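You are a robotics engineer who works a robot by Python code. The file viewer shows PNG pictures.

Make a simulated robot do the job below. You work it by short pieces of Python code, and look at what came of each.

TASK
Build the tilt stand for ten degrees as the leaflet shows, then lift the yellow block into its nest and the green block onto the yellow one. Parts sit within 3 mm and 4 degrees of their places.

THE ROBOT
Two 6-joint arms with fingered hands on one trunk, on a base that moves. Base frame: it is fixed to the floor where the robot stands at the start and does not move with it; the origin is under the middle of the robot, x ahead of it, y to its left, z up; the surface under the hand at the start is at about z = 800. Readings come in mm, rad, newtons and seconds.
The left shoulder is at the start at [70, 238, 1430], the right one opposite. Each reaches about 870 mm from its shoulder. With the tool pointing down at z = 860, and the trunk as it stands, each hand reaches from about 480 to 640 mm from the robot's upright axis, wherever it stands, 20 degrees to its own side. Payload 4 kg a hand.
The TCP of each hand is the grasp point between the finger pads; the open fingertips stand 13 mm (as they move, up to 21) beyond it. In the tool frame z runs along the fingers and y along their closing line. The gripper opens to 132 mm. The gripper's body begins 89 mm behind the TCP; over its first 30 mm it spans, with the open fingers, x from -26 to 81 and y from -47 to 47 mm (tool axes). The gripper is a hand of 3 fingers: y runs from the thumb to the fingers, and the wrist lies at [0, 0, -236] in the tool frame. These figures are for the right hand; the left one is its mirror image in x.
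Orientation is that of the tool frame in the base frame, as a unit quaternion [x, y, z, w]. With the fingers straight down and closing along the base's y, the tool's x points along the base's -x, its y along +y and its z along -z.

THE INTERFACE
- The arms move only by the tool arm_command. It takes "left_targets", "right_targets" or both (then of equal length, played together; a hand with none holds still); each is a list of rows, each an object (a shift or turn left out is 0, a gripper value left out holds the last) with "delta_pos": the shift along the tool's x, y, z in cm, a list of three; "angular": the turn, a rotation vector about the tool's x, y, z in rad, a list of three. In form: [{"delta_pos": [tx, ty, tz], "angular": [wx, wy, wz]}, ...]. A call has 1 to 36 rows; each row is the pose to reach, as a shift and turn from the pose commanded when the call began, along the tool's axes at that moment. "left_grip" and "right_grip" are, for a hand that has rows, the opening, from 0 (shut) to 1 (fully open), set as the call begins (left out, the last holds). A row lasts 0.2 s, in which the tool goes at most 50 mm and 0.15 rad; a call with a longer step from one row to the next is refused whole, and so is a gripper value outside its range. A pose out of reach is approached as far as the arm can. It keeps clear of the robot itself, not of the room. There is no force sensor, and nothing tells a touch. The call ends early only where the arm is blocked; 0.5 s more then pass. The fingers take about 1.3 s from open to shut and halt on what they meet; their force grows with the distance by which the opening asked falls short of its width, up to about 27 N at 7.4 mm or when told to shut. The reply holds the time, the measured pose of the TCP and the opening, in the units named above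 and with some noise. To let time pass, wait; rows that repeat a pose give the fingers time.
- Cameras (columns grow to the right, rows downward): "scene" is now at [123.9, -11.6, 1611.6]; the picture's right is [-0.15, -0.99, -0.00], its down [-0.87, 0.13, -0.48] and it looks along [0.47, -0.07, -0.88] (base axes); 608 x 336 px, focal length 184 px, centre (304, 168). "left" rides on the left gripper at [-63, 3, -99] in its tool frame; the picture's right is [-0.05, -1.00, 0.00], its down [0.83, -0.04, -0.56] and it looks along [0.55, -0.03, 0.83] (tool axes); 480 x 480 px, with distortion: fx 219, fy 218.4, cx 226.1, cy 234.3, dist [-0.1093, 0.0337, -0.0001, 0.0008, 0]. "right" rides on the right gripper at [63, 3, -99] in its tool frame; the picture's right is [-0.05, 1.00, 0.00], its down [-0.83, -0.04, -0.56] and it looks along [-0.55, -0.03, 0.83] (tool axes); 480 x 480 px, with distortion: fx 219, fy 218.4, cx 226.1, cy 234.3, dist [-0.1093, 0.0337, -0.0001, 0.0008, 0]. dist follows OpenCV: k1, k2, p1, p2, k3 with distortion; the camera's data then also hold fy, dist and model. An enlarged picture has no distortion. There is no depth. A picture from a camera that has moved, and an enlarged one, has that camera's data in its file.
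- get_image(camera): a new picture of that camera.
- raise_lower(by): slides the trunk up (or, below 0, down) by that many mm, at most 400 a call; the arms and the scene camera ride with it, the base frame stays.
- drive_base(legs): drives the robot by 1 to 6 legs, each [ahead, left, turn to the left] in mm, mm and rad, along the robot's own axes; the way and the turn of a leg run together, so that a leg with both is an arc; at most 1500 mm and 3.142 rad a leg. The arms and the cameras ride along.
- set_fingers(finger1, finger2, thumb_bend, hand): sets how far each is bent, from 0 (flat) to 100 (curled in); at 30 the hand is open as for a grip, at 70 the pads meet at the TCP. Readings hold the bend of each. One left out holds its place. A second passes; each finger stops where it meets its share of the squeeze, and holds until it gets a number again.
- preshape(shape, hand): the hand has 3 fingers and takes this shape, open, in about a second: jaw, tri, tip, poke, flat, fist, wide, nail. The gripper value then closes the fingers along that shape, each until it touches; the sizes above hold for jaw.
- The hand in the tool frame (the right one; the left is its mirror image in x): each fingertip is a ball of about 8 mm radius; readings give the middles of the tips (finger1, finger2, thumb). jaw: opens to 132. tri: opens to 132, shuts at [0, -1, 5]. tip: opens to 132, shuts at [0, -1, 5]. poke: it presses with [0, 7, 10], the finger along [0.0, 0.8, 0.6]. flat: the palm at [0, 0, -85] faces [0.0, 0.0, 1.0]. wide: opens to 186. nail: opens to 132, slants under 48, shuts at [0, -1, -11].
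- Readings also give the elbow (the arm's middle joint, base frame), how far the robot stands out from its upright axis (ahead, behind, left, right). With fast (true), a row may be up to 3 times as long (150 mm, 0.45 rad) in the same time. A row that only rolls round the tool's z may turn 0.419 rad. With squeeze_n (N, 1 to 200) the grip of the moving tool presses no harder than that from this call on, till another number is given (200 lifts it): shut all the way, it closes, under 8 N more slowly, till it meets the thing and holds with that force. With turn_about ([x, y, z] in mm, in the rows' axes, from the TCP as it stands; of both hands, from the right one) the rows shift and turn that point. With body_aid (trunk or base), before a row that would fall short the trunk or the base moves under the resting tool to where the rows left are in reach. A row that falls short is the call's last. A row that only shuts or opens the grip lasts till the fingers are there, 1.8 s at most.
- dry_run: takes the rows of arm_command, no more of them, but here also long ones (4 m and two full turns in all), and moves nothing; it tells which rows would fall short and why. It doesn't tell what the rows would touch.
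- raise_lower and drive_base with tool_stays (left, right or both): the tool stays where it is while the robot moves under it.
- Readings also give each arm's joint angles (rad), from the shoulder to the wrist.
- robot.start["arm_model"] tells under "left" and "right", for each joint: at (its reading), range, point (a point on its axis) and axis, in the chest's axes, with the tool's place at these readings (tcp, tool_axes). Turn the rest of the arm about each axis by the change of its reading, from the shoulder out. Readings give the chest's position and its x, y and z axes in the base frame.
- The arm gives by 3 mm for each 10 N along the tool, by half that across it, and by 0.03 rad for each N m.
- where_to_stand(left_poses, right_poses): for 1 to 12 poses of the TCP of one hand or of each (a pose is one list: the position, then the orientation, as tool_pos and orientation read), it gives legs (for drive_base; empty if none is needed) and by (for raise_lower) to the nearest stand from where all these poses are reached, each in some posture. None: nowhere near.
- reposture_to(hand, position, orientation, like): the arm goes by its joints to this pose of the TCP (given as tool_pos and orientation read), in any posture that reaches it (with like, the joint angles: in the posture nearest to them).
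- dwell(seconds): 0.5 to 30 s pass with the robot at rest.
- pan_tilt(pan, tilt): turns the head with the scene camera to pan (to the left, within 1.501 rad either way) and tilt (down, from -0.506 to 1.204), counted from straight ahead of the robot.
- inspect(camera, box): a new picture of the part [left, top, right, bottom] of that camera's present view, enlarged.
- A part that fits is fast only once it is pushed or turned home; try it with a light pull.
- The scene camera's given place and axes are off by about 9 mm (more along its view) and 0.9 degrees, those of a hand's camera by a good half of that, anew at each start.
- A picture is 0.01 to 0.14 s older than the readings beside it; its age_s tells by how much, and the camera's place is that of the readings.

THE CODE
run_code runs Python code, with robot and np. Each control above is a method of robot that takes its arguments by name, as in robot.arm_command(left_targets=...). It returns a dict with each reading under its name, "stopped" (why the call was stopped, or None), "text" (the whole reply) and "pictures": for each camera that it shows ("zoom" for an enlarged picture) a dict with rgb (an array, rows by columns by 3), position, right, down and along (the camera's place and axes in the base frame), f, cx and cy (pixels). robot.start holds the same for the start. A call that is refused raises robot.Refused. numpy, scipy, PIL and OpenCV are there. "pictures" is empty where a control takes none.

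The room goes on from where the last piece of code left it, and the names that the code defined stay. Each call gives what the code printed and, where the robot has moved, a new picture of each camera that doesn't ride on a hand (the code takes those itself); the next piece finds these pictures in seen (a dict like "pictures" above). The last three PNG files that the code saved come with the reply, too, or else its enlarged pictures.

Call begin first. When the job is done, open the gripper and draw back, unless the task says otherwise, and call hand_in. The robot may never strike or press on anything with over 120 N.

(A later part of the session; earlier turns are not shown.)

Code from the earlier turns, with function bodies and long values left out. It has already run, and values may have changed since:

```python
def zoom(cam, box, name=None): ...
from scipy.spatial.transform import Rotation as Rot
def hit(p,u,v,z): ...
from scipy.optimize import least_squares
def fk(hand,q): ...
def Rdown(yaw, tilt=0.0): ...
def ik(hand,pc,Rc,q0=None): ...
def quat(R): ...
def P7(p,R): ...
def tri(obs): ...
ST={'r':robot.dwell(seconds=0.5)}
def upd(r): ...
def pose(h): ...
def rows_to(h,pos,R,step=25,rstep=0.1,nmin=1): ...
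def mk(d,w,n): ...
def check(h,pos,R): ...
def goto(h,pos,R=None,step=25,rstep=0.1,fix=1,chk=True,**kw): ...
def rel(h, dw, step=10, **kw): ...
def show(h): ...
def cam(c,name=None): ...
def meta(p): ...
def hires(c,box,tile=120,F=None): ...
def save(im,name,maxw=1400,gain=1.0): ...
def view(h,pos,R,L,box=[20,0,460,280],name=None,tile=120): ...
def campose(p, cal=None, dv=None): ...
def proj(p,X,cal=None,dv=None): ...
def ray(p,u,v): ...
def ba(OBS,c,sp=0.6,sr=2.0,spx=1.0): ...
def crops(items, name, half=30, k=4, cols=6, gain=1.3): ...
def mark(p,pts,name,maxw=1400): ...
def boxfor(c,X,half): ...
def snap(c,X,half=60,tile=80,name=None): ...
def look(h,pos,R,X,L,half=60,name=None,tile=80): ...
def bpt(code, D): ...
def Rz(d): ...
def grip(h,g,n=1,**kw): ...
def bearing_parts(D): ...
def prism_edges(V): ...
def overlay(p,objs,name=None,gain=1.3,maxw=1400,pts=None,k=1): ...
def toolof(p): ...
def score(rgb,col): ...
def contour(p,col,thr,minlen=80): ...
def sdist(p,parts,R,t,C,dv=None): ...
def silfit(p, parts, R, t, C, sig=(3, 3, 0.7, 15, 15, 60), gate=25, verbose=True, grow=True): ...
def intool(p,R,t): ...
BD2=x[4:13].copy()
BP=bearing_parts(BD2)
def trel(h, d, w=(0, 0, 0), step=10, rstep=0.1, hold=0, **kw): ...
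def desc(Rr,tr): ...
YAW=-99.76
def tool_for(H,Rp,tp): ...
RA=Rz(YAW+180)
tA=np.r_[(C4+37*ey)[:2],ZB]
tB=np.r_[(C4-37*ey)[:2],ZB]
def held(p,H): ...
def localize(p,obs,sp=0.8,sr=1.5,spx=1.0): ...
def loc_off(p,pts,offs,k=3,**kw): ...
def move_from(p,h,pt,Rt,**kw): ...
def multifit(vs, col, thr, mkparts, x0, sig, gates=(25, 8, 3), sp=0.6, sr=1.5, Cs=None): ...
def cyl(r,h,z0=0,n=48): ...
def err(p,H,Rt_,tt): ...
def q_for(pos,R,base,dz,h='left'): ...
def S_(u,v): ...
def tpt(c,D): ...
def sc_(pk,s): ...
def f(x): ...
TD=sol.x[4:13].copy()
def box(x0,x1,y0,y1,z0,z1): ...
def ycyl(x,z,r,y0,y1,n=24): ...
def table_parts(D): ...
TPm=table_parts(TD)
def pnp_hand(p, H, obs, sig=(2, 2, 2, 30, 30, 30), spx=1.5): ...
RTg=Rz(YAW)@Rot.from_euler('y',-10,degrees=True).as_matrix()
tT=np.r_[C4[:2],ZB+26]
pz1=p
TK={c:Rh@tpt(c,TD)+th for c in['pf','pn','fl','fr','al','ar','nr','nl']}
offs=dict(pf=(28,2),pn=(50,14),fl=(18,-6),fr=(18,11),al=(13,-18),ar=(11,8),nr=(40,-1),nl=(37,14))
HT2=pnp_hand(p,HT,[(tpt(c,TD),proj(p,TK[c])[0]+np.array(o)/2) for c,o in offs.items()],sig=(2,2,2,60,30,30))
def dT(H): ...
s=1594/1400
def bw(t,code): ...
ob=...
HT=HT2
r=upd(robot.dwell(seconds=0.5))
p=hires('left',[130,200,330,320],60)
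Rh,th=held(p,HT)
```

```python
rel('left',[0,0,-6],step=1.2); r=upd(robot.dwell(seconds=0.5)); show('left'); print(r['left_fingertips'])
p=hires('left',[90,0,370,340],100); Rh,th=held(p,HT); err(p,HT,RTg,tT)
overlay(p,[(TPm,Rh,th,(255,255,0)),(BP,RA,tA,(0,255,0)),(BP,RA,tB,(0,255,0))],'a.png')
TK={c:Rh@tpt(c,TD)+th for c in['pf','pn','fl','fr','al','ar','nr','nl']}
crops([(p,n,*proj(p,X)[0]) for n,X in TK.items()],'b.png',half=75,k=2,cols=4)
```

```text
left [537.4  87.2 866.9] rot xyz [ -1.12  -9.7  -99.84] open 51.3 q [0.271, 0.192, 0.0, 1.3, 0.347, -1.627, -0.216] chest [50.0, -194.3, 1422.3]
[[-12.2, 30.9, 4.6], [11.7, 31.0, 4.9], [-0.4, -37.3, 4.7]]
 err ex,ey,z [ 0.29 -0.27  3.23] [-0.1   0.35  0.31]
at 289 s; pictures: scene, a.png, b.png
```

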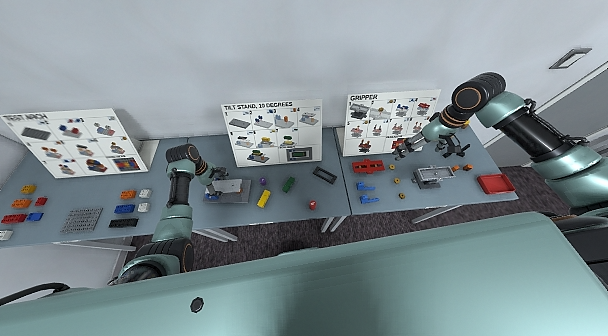

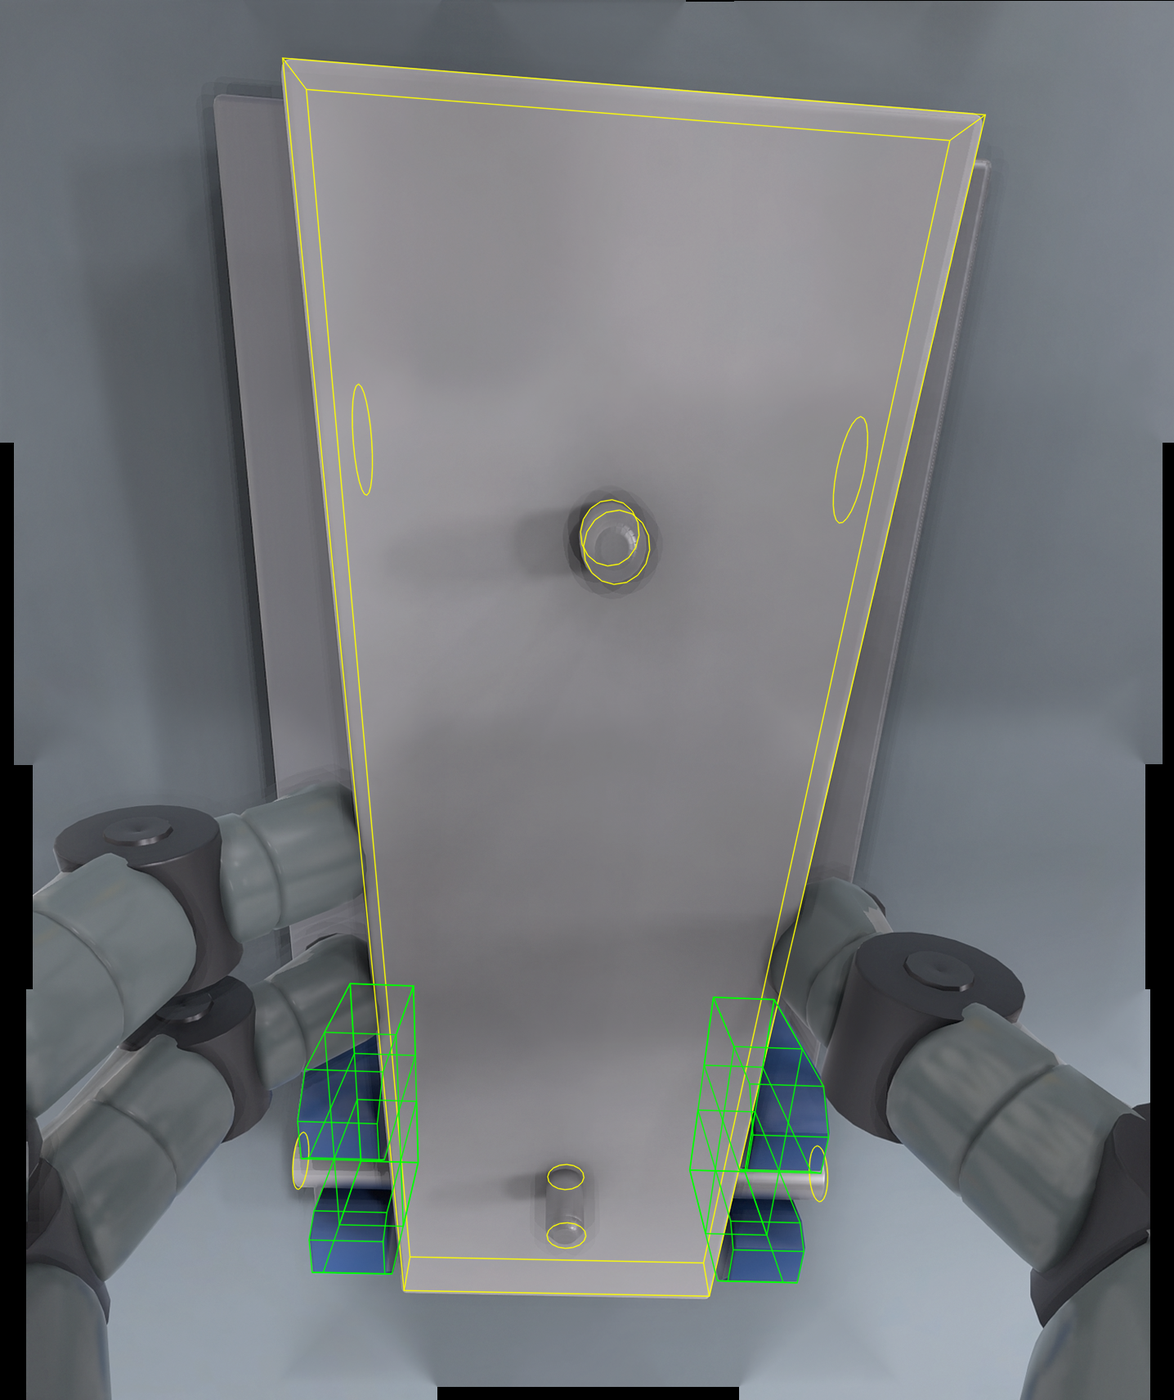

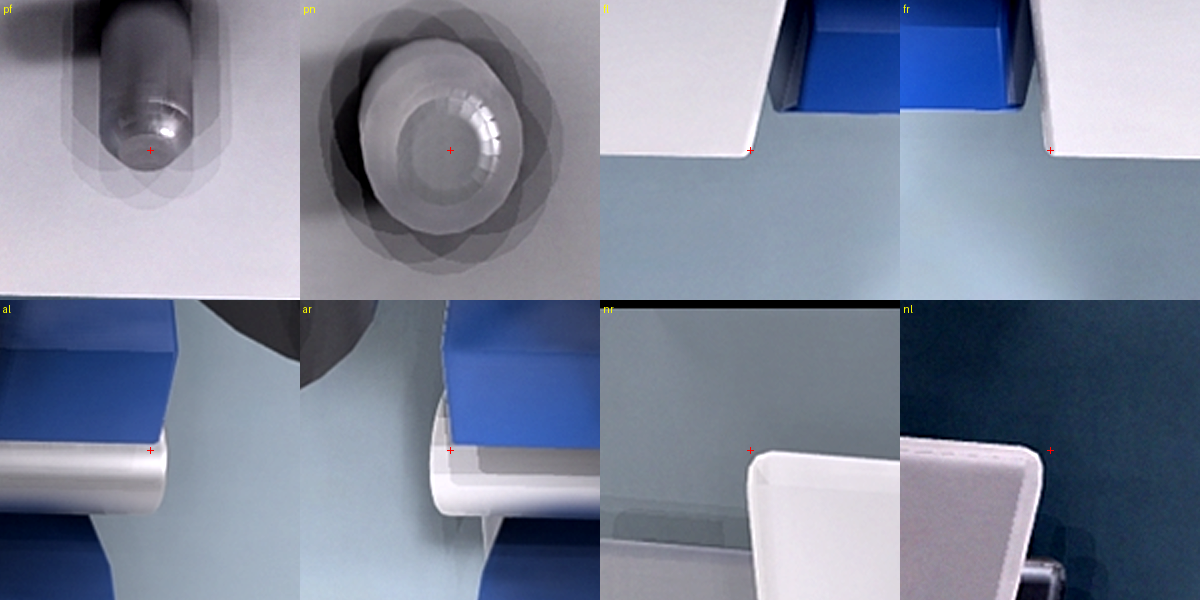

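```python
rel('left',[0,0,-4.5],step=1); r=upd(robot.dwell(seconds=0.5)); show('left'); print(r['left_fingertips'])
p=hires('left',[90,0,370,340],100); Rh,th=held(p,HT); err(p,HT,RTg,tT)
overlay(p,[(TPm,Rh,th,(255,255,0)),(BP,RA,tA,(0,255,0)),(BP,RA,tB,(0,255,0))],'a.png')
TK={c:Rh@tpt(c,TD)+th for c in['pf','pn','fl','fr','al','ar','nr','nl']}
crops([(p,n,*proj(p,X)[0]) for n,X in TK.items()],'b.png',half=75,k=2,cols=4)
```

```text
left [536.9  86.7 863.6] rot xyz [ -0.96  -9.69 -99.85] open 51.3 q [0.272, 0.188, 0.0, 1.288, 0.344, -1.616, -0.22] chest [49.6, -194.3, 1422.3]
[[-12.2, 30.9, 4.6], [11.7, 31.0, 4.9], [-0.4, -37.3, 4.7]]
 err ex,ey,z [ 0.69  1.24 -0.36] [0.02 0.31 0.17]
at 291 s; pictures: scene, a.png, b.png
```

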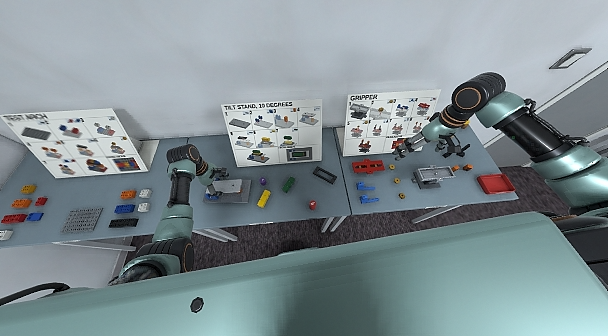

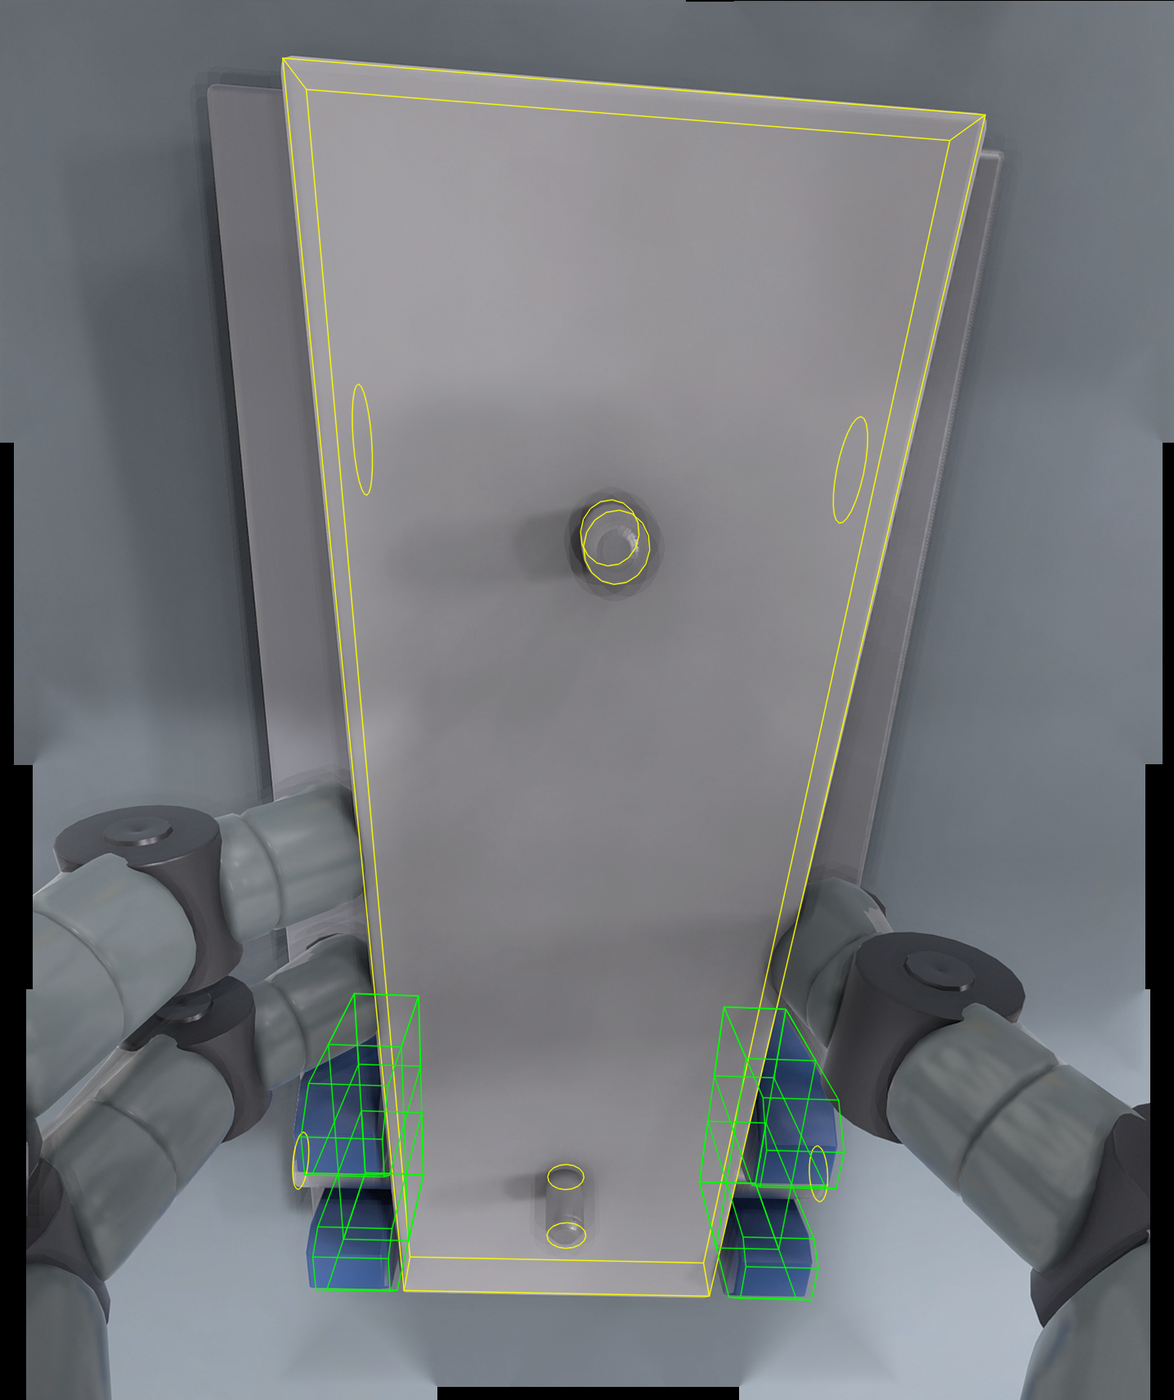

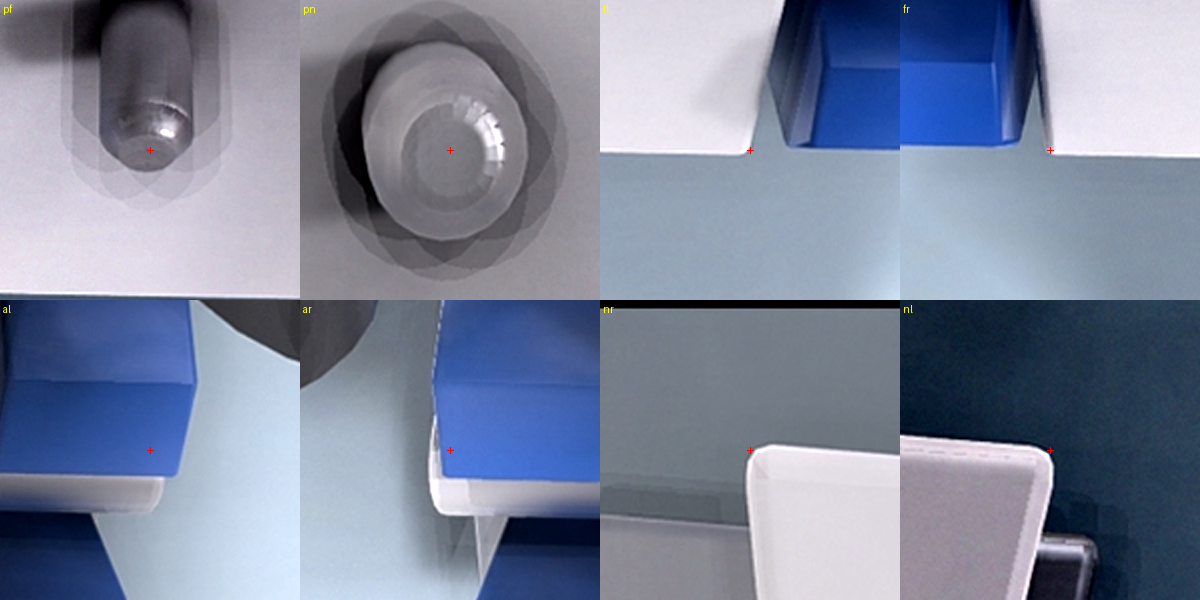

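```python
rel('left',[0,0,-0.8],step=1); show('left')
r=grip('left',0.6,n=4); print(r['left_opening'])
rel('left',[0,0,60],step=10); show('left'); grip('left',1.0)
V5=[]
for pos,R,n in [([535,90,935],Rdown(YAW,-5),'a'),([560,90,935],Rdown(-10,0),'b'),([470,95,925],Rdown(-185,8),'c')]:
    goto('left',pos,R,fix=0,step=20); upd(robot.dwell(seconds=0.5)); show('left')
    V5.append(hires('left',[70,20,390,330],110))
    overlay(V5[-1],[(TPm,RTg,tT,(255,255,0))],n+'.png',maxw=1200); print(V5[-1]['rgb'].shape)
```

```text
left [536.9  86.8 863.4] rot xyz [ -0.96  -9.69 -99.85] open 51.6 q [0.272, 0.19, 0.0, 1.286, 0.346, -1.616, -0.222] chest [49.6, -194.3, 1422.3]
78.6
left [537.1  86.8 922.4] rot xyz [ -1.14  -9.7  -99.67] open 78.6 q [0.269, 0.218, 0.0, 1.477, 0.38, -1.792, -0.159] chest [49.6, -194.4, 1422.3]
left [535.1  90.  934.9] rot xyz [  0.03  -5.12 -99.83] open 131.9 q [0.246, 0.192, 0.0, 1.564, 0.283, -1.822, -0.15] chest [50.9, -194.2, 1423.0]
(1424, 1483, 3)
left [558.4  88.9 934.4] rot xyz [ -0.09  -0.24 -10.1 ] open 131.9 q [0.307, 0.126, 0.0, 1.491, 0.126, -1.794, 1.388] chest [51.0, -194.2, 1423.0]
(1424, 1483, 3)
left [472.2  96.2 924.3] rot xyz [  0.02   7.46 175.06] open 131.9 q [-0.07, 0.225, 0.0, 1.899, 0.234, -1.688, -1.58] chest [50.4, -194.4, 1423.7]
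(1424, 1483, 3)
at 308 s; pictures: scene, a.png, b.png, c.png
```

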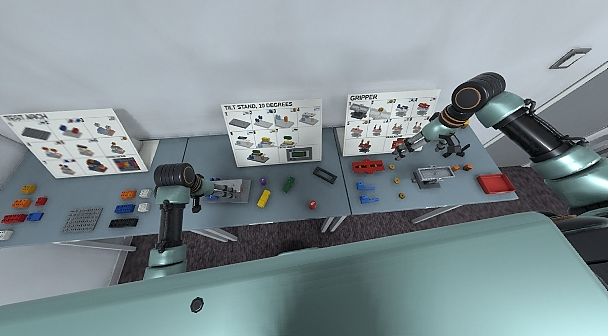

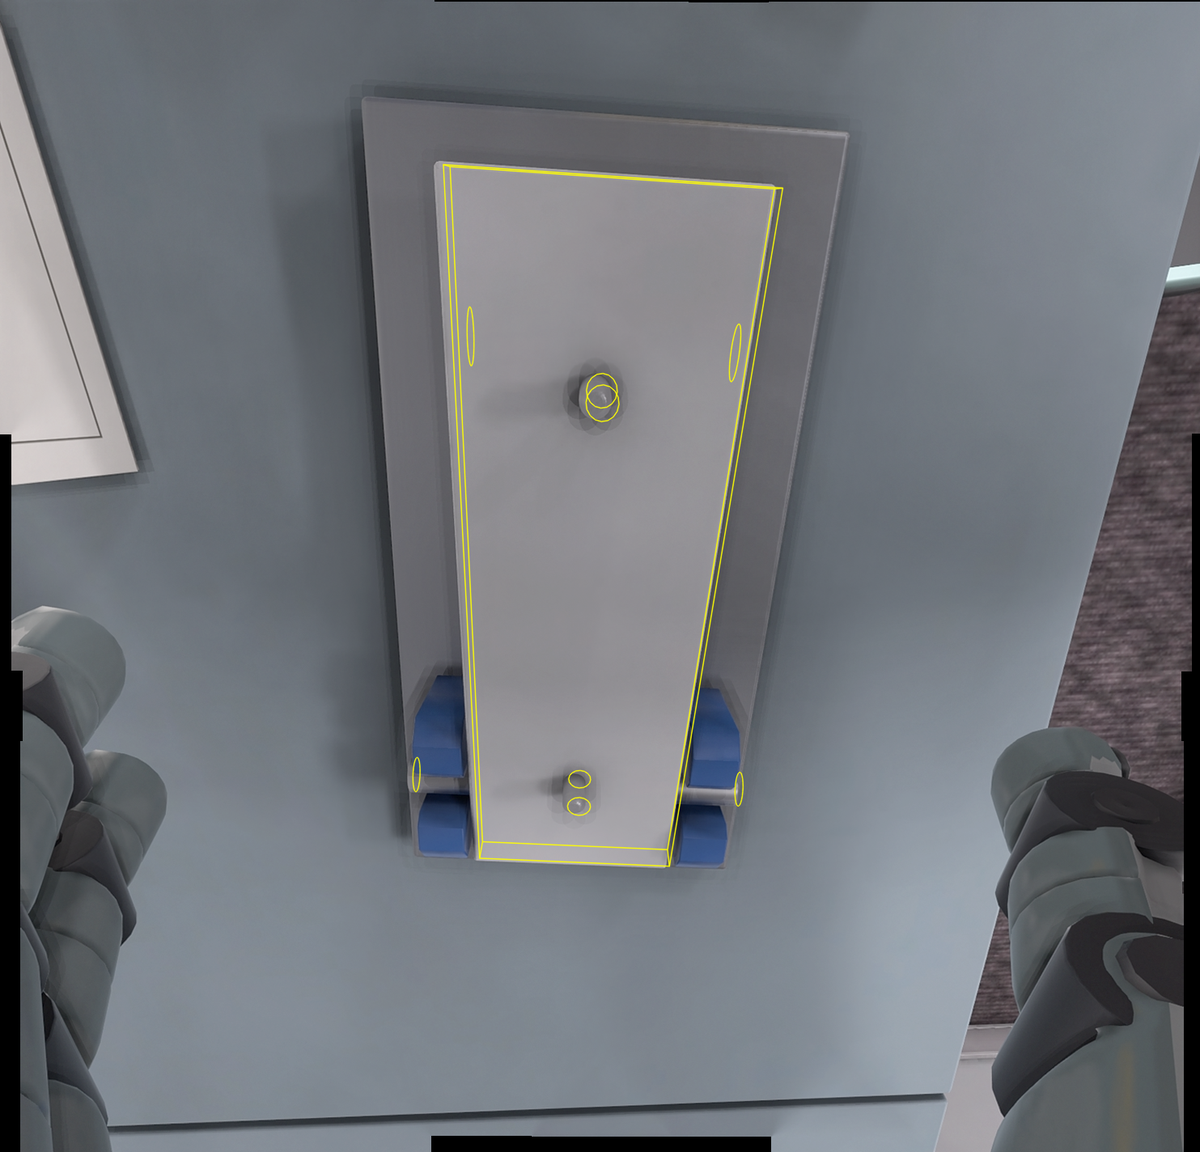

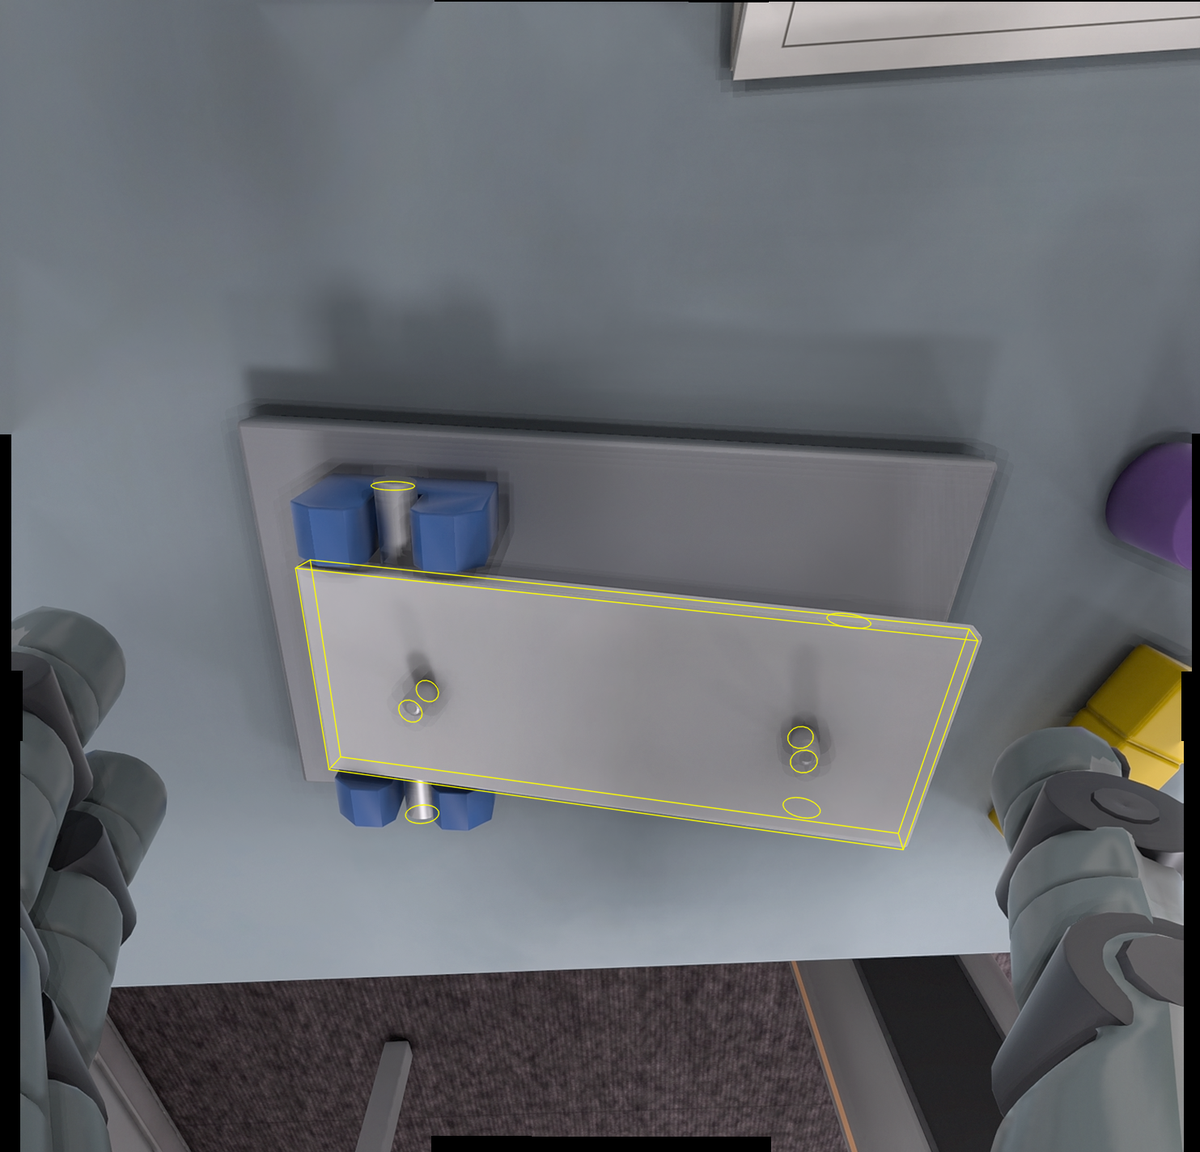

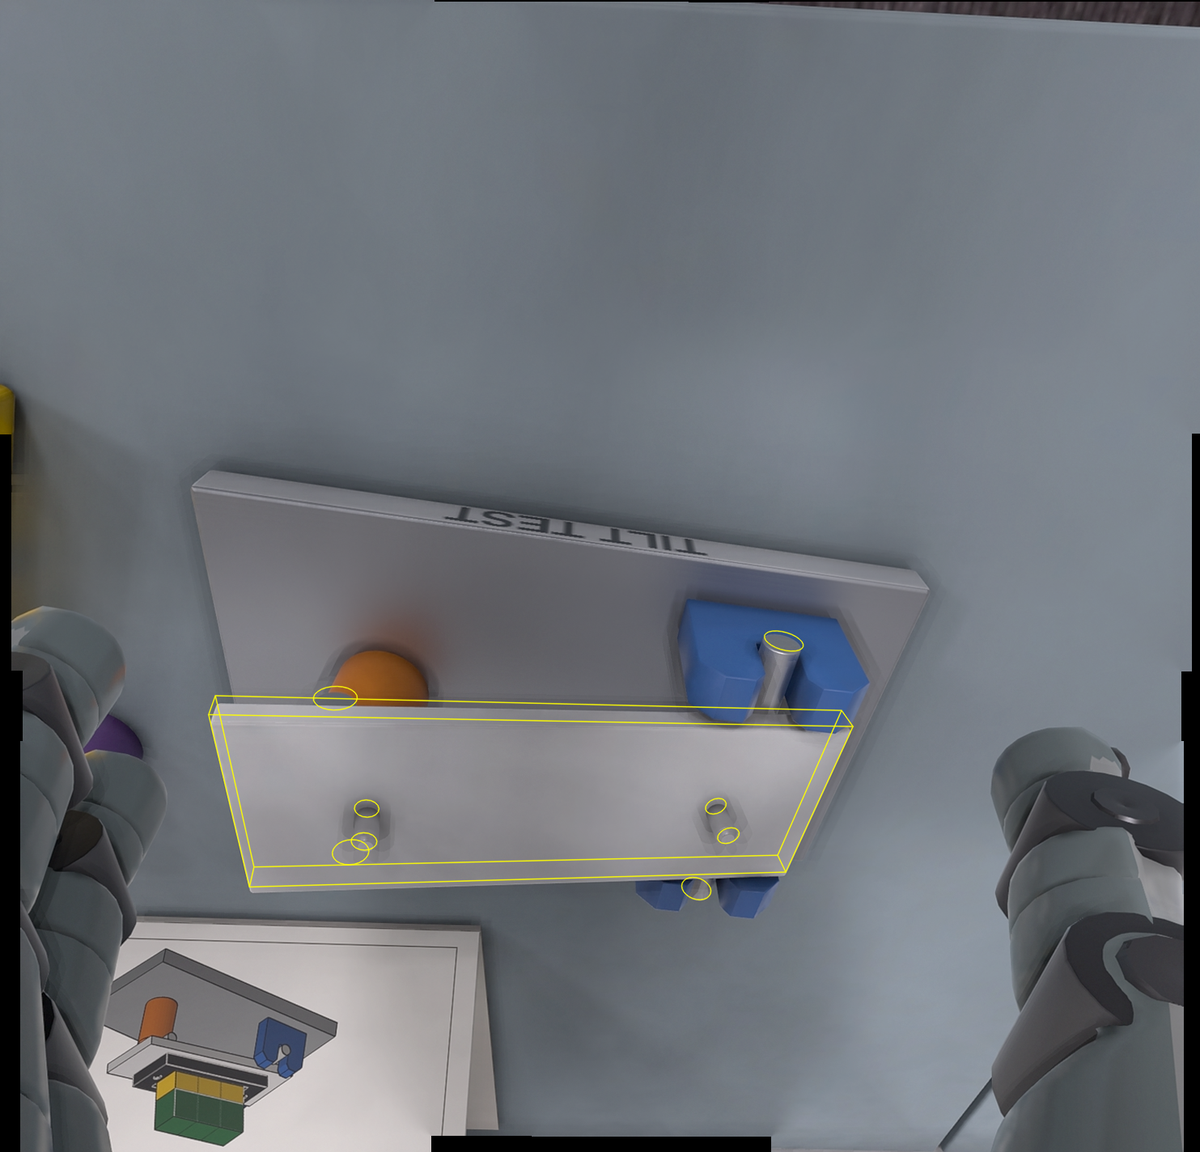

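```python
TK={c:RTg@tpt(c,TD)+tT for c in['pf','pn','fl','fr','nr','nl']}
it5=[(v,f'{i}{n}',*proj(v,X)[0]) for i,v in enumerate(V5) for n,X in TK.items()]
crops(it5,'a.png',half=25,k=4,cols=6)
goto('left',[500,80,950],Rdown(-120),fix=0,step=20); show('left')
```

```text
left [499.5  81.3 950.3] rot xyz [   0.07    0.35 -119.9 ] open 131.9 q [0.129, 0.126, 0.0, 1.78, 0.127, -1.901, -0.494] chest [50.7, -194.8, 1423.6]
at 310 s; pictures: scene, a.png
```

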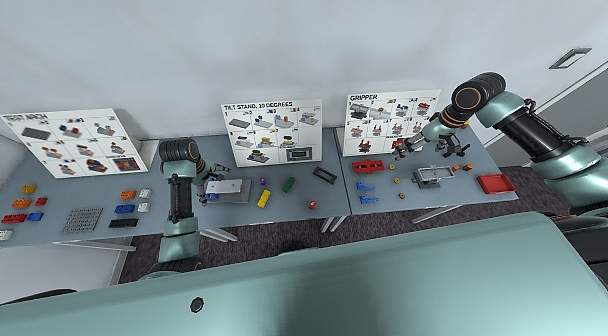

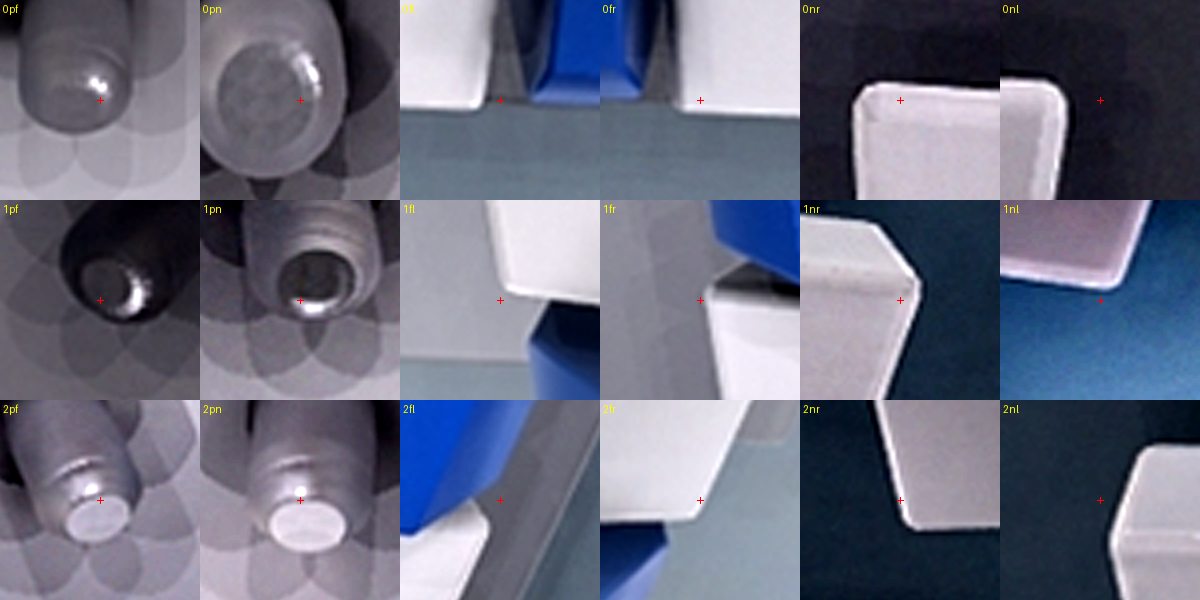

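```python
o5=[(-27,8),(-34,-3),(-16,10),(-19,11),(-45,-15),(-35,-17),(5,-13),(16,-21),(5,-7),(6,-8),(20,-15),(20,-11),(-2,20),(7,27),(-10,20),(-2,19),(8,29),(10,37)]
def f(x):
    R=RTg@Rot.from_rotvec(x[3:6]/1000).as_matrix(); t=tT+x[:3]; dv=x[6:].reshape(-1,6); r=[]
    for (v,lab,u,w),o in zip(it5,o5):
        r+=list((proj(v,R@tpt(lab[1:],TD)+t,dv=dv[int(lab[0])])[0]-[u+o[0]/4,w+o[1]/4])/(1 if lab[1]=='p' else 2))
    return np.r_[r,(dv/np.array([.7]*3+[1.5]*3)).ravel()]
sol=least_squares(f,np.zeros(24)); print(sol.x[:6],np.sqrt(np.diag(np.linalg.inv(sol.jac.T@sol.jac)))[:6],sol.x[6:].reshape(-1,6),sol.fun[:36])
RTs=RTg@Rot.from_rotvec(sol.x[3:6]/1000).as_matrix(); tTs=tT+sol.x[:3]
print(Rot.from_matrix(RTs).as_euler('xyz',degrees=True),tTs)
upd(robot.drive_base(legs=[[-35,-440,0]])); print(ST['r']['robot x, y, heading']); show('left')
V6=[]
goto('left',[520,-365,915],Rdown(-120),fix=0,step=20); upd(robot.dwell(seconds=0.5)); show('left')
V6.append(hires('left',[70,20,390,300],110)); save(V6[-1],'a.png',gain=1.6); print(V6[-1]['rgb'].shape)
```

```text
[ 1.12 -0.3   0.48  0.08 -0.71  2.01] [0.47 0.45 0.46 5.97 2.36 1.51] [[ 0.02  0.02 -0.54 -0.27  0.11  0.63]
 [ 0.27  0.23  0.23  0.01 -0.3  -0.51]
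 [-0.29 -0.25  0.31  0.16  0.07 -0.4 ]] [ 0.95 -0.07 -0.52 -0.15 -0.17 -0.33 -0.34 -0.35 -0.3   0.3   0.31  0.31  0.23 -0.   -0.11  1.11  0.06 -0.25 -0.36 -0.82  0.07 -0.96 -0.22 -0.29 -0.04  0.23
 -0.31  0.13  0.53  0.25  0.03 -0.34  0.12 -0.48 -0.14 -0.2 ]
[ -0.02 -10.04 -99.64] [543.38 137.99 842.98]
[10.1, -639.8, 0.003]
left [ 462.6 -369.6  951.2] rot xyz [   0.11    0.2  -120.15] open 131.9 q [0.129, 0.129, 0.0, 1.78, 0.134, -1.902, -0.496] chest [13.6, -643.4, 1423.8]
left [ 522.7 -364.   916.5] rot xyz [   0.11    0.2  -120.15] open 131.9 q [0.293, 0.105, 0.0, 1.456, 0.101, -1.744, -0.536] chest [14.7, -641.8, 1422.0]
(1286, 1483, 3)
at 316 s; pictures: scene, a.png
```

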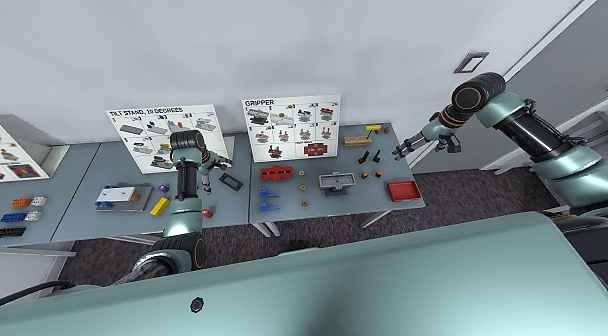

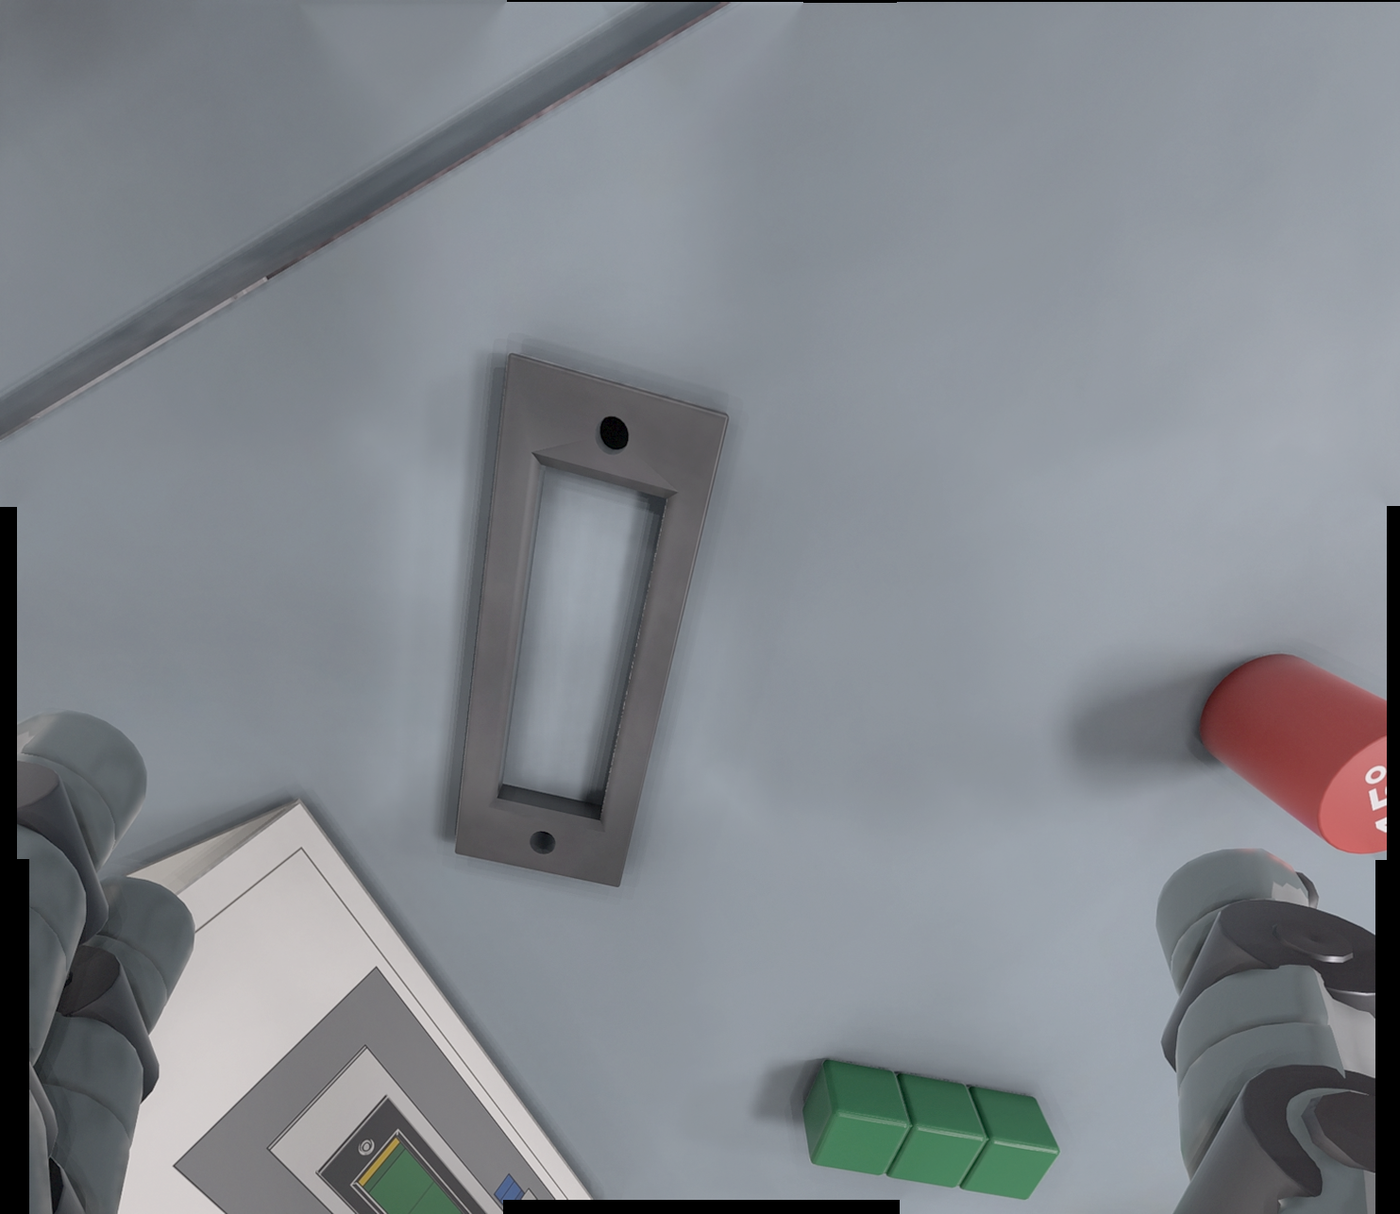

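```python
crop=snap('left',[510,-410,810],25,50); save(crop,'c.png',gain=2.2)
goto('left',[490,-345,900],Rdown(-205,5),fix=0,step=20); upd(robot.dwell(seconds=0.5)); show('left')
V6.append(hires('left',[70,80,390,320],110)); save(V6[-1],'a.png',gain=1.6); print(V6[-1]['rgb'].shape)
goto('left',[520,-385,925],Rdown(-120,0),fix=0,step=20)
goto('left',[560,-400,910],Rdown(-45,0),fix=0,step=20); upd(robot.dwell(seconds=0.5)); show('left')
V6.append(hires('left',[70,80,390,320],110)); save(V6[-1],'b.png',gain=1.6); print(V6[-1]['rgb'].shape)
```

```text
left [ 487.3 -344.2  899.1] rot xyz [  0.27   5.11 154.92] open 131.9 q [0.122, 0.208, 0.0, 1.602, 0.248, -1.642, -1.991] chest [14.2, -641.7, 1422.0]
(1098, 1460, 3)
left [ 560.6 -400.3  910.1] rot xyz [ -0.47  -0.07 -44.92] open 131.9 q [0.429, 0.014, 0.0, 1.241, 0.021, -1.674, 0.784] chest [14.8, -642.0, 1422.0]
(1098, 1460, 3)
at 327 s; pictures: scene, c.png, a.png, b.png
```

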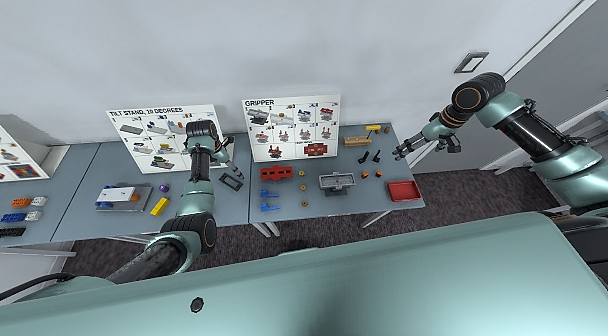

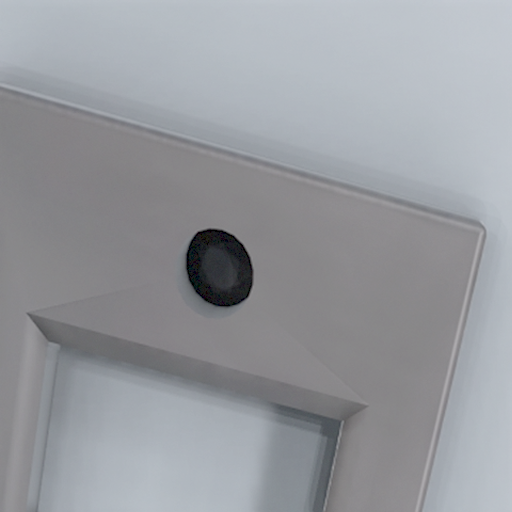

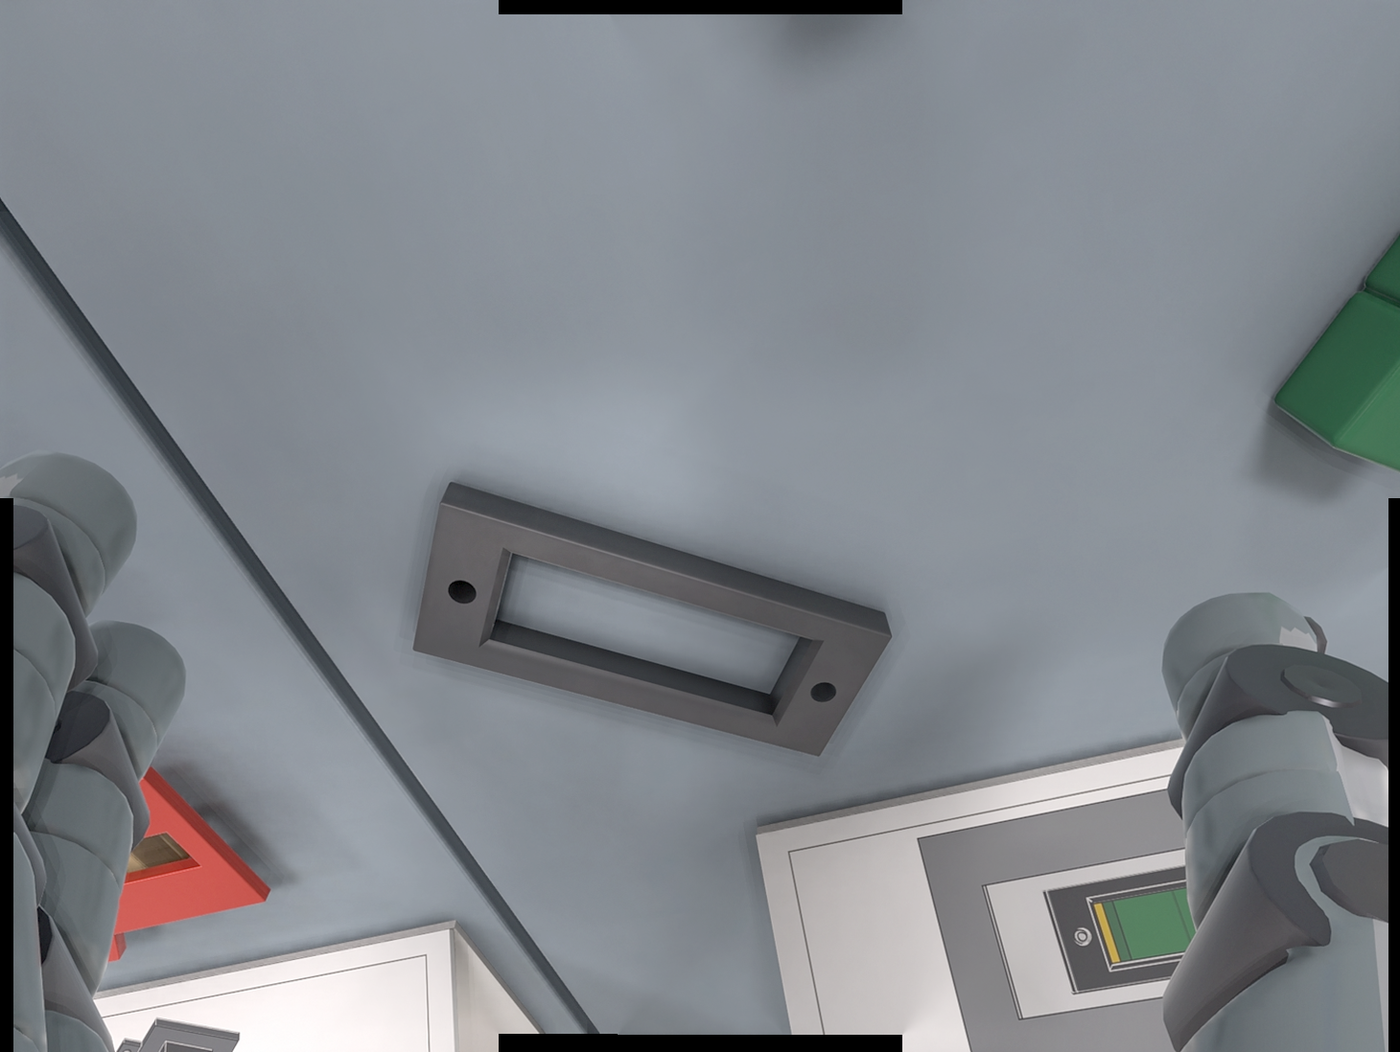

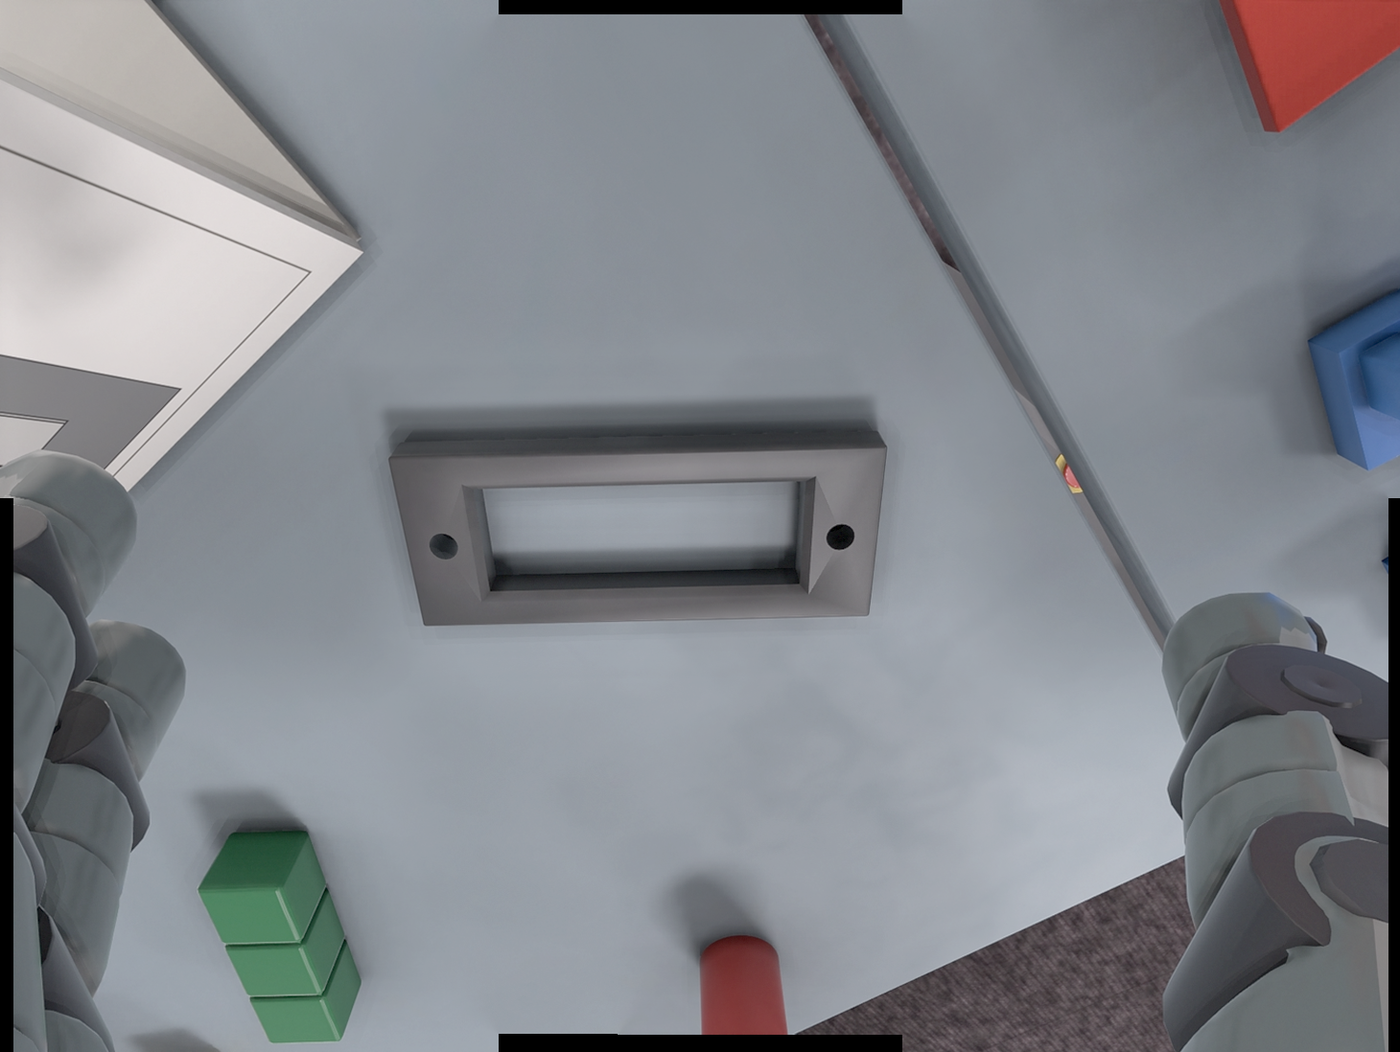

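```python
def npt(c,D):
    L,W,H,h,wa,wb,ia,ib=D; sx=1 if c[1]=='+' else -1; sy=(1 if c[2]=='+' else -1) if len(c)>2 else 0
    return np.array({'t':(sx*L/2,sy*W/2,H),'b':(sx*L/2,sy*W/2,0),'h':(sx*h,0,H),'c':(sx*wa,sy*wb,H),'i':(sx*ia,sy*ib,0)}[c[0]],float)
np_=[sc_({'t++':(510,353),'t+-':(728,415),'t-+':(456,852),'t--':(620,886),'h+':(614,433),'h-':(542,842),'c++':(532,451),'c+-':(678,493)},1483/1400),
 sc_({'t+-':(441,503),'t--':(892,636),'t++':(413,650),'t-+':(820,756),'b+-':(451,482),'b--':(885,613),'h+':(462,592),'h-':(823,692),'c+-':(504,547),'c--':(824,641),'c++':(480,646),'c-+':(777,725),'i++':(497,620),'i-+':(772,695)},1460/1400),
 sc_({'t-+':(389,458),'t++':(887,446),'t--':(424,626),'t+-':(869,615),'b-+':(410,434),'b++':(879,431),'h-':(443,546),'h+':(840,537),'c-+':(462,486),'c++':(816,477),'c--':(482,601),'c+-':(808,594),'i--':(495,576),'i+-':(795,569)},1460/1400)]
def f(x):
    r=[]; dv=x[12:].reshape(-1,6)
    for v,q,d in zip(V6,np_,dv):
        X=np.array([npt(c,x[4:12]) for c in q])@Rz(x[3]).T+x[:3]
        r+=list(((proj(v,X,dv=d)-np.array(list(q.values())))/1.2).ravel())
    return np.r_[r,(dv/np.array([.7]*3+[1.5]*3)).ravel(),(x[2]-800.7)/0.5]
sol=least_squares(f,np.r_[542,-372,800.7,-128,115,44,12,47.4,41,16,38,13,np.zeros(18)])
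sd=np.sqrt(np.diag(np.linalg.inv(sol.jac.T@sol.jac)))
print(sol.x[:12],'\n',sd[:12],'\n',sol.x[12:].reshape(-1,6),np.sqrt(np.mean(sol.fun[:-19]**2))*1.2)
ND=sol.x[4:12].copy(); Npose=sol.x[:4].copy()
for v,d in zip(V6,sol.x[12:].reshape(-1,6)): v['dv']=d
def nest_parts(D):
    L,W,H,h,wa,wb,ia,ib=D
    return [box(-L/2,L/2,-W/2,W/2,0,H),box(-ia,ia,-ib,ib,0,H-2.5),box(-wa,wa,-wb,wb,H,H),cyl(3.4,0,H,16)+[h,0,0],cyl(3.4,0,H,16)+[-h,0,0]]
NP=nest_parts(ND)
save(overlay(V6[2],[(NP,Rz(Npose[3]),Npose[:3],(255,255,0))],k=2,gain=1.8)[800:1400,750:1950],'a.png')
print('leaflet corner',tri([(V6[0],301*1483/1400,804*1483/1400),(V6[1],757*1460/1400,834*1460/1400),(V6[2],363*1460/1400,252*1460/1400)]))
```

```text
[ 543.73 -375.06  800.66 -130.62  111.49   43.4    11.57   47.27   40.29   15.06   38.64   14.11] 
 [0.46 0.45 0.46 0.08 0.34 0.21 0.31 0.17 0.14 0.1  0.19 0.25] 
 [[-0.2   0.47  0.09  0.52  0.1  -0.48]
 [-0.01 -0.55 -0.93 -0.4   0.41 -1.14]
 [ 0.21  0.08  0.92  0.64 -0.51  1.38]] 1.5233323433132624
leaflet corner (array([ 626.59, -374.85,  806.88]), [0.2, 0.24, 0.05])
at 327 s; pictures: a.png
```

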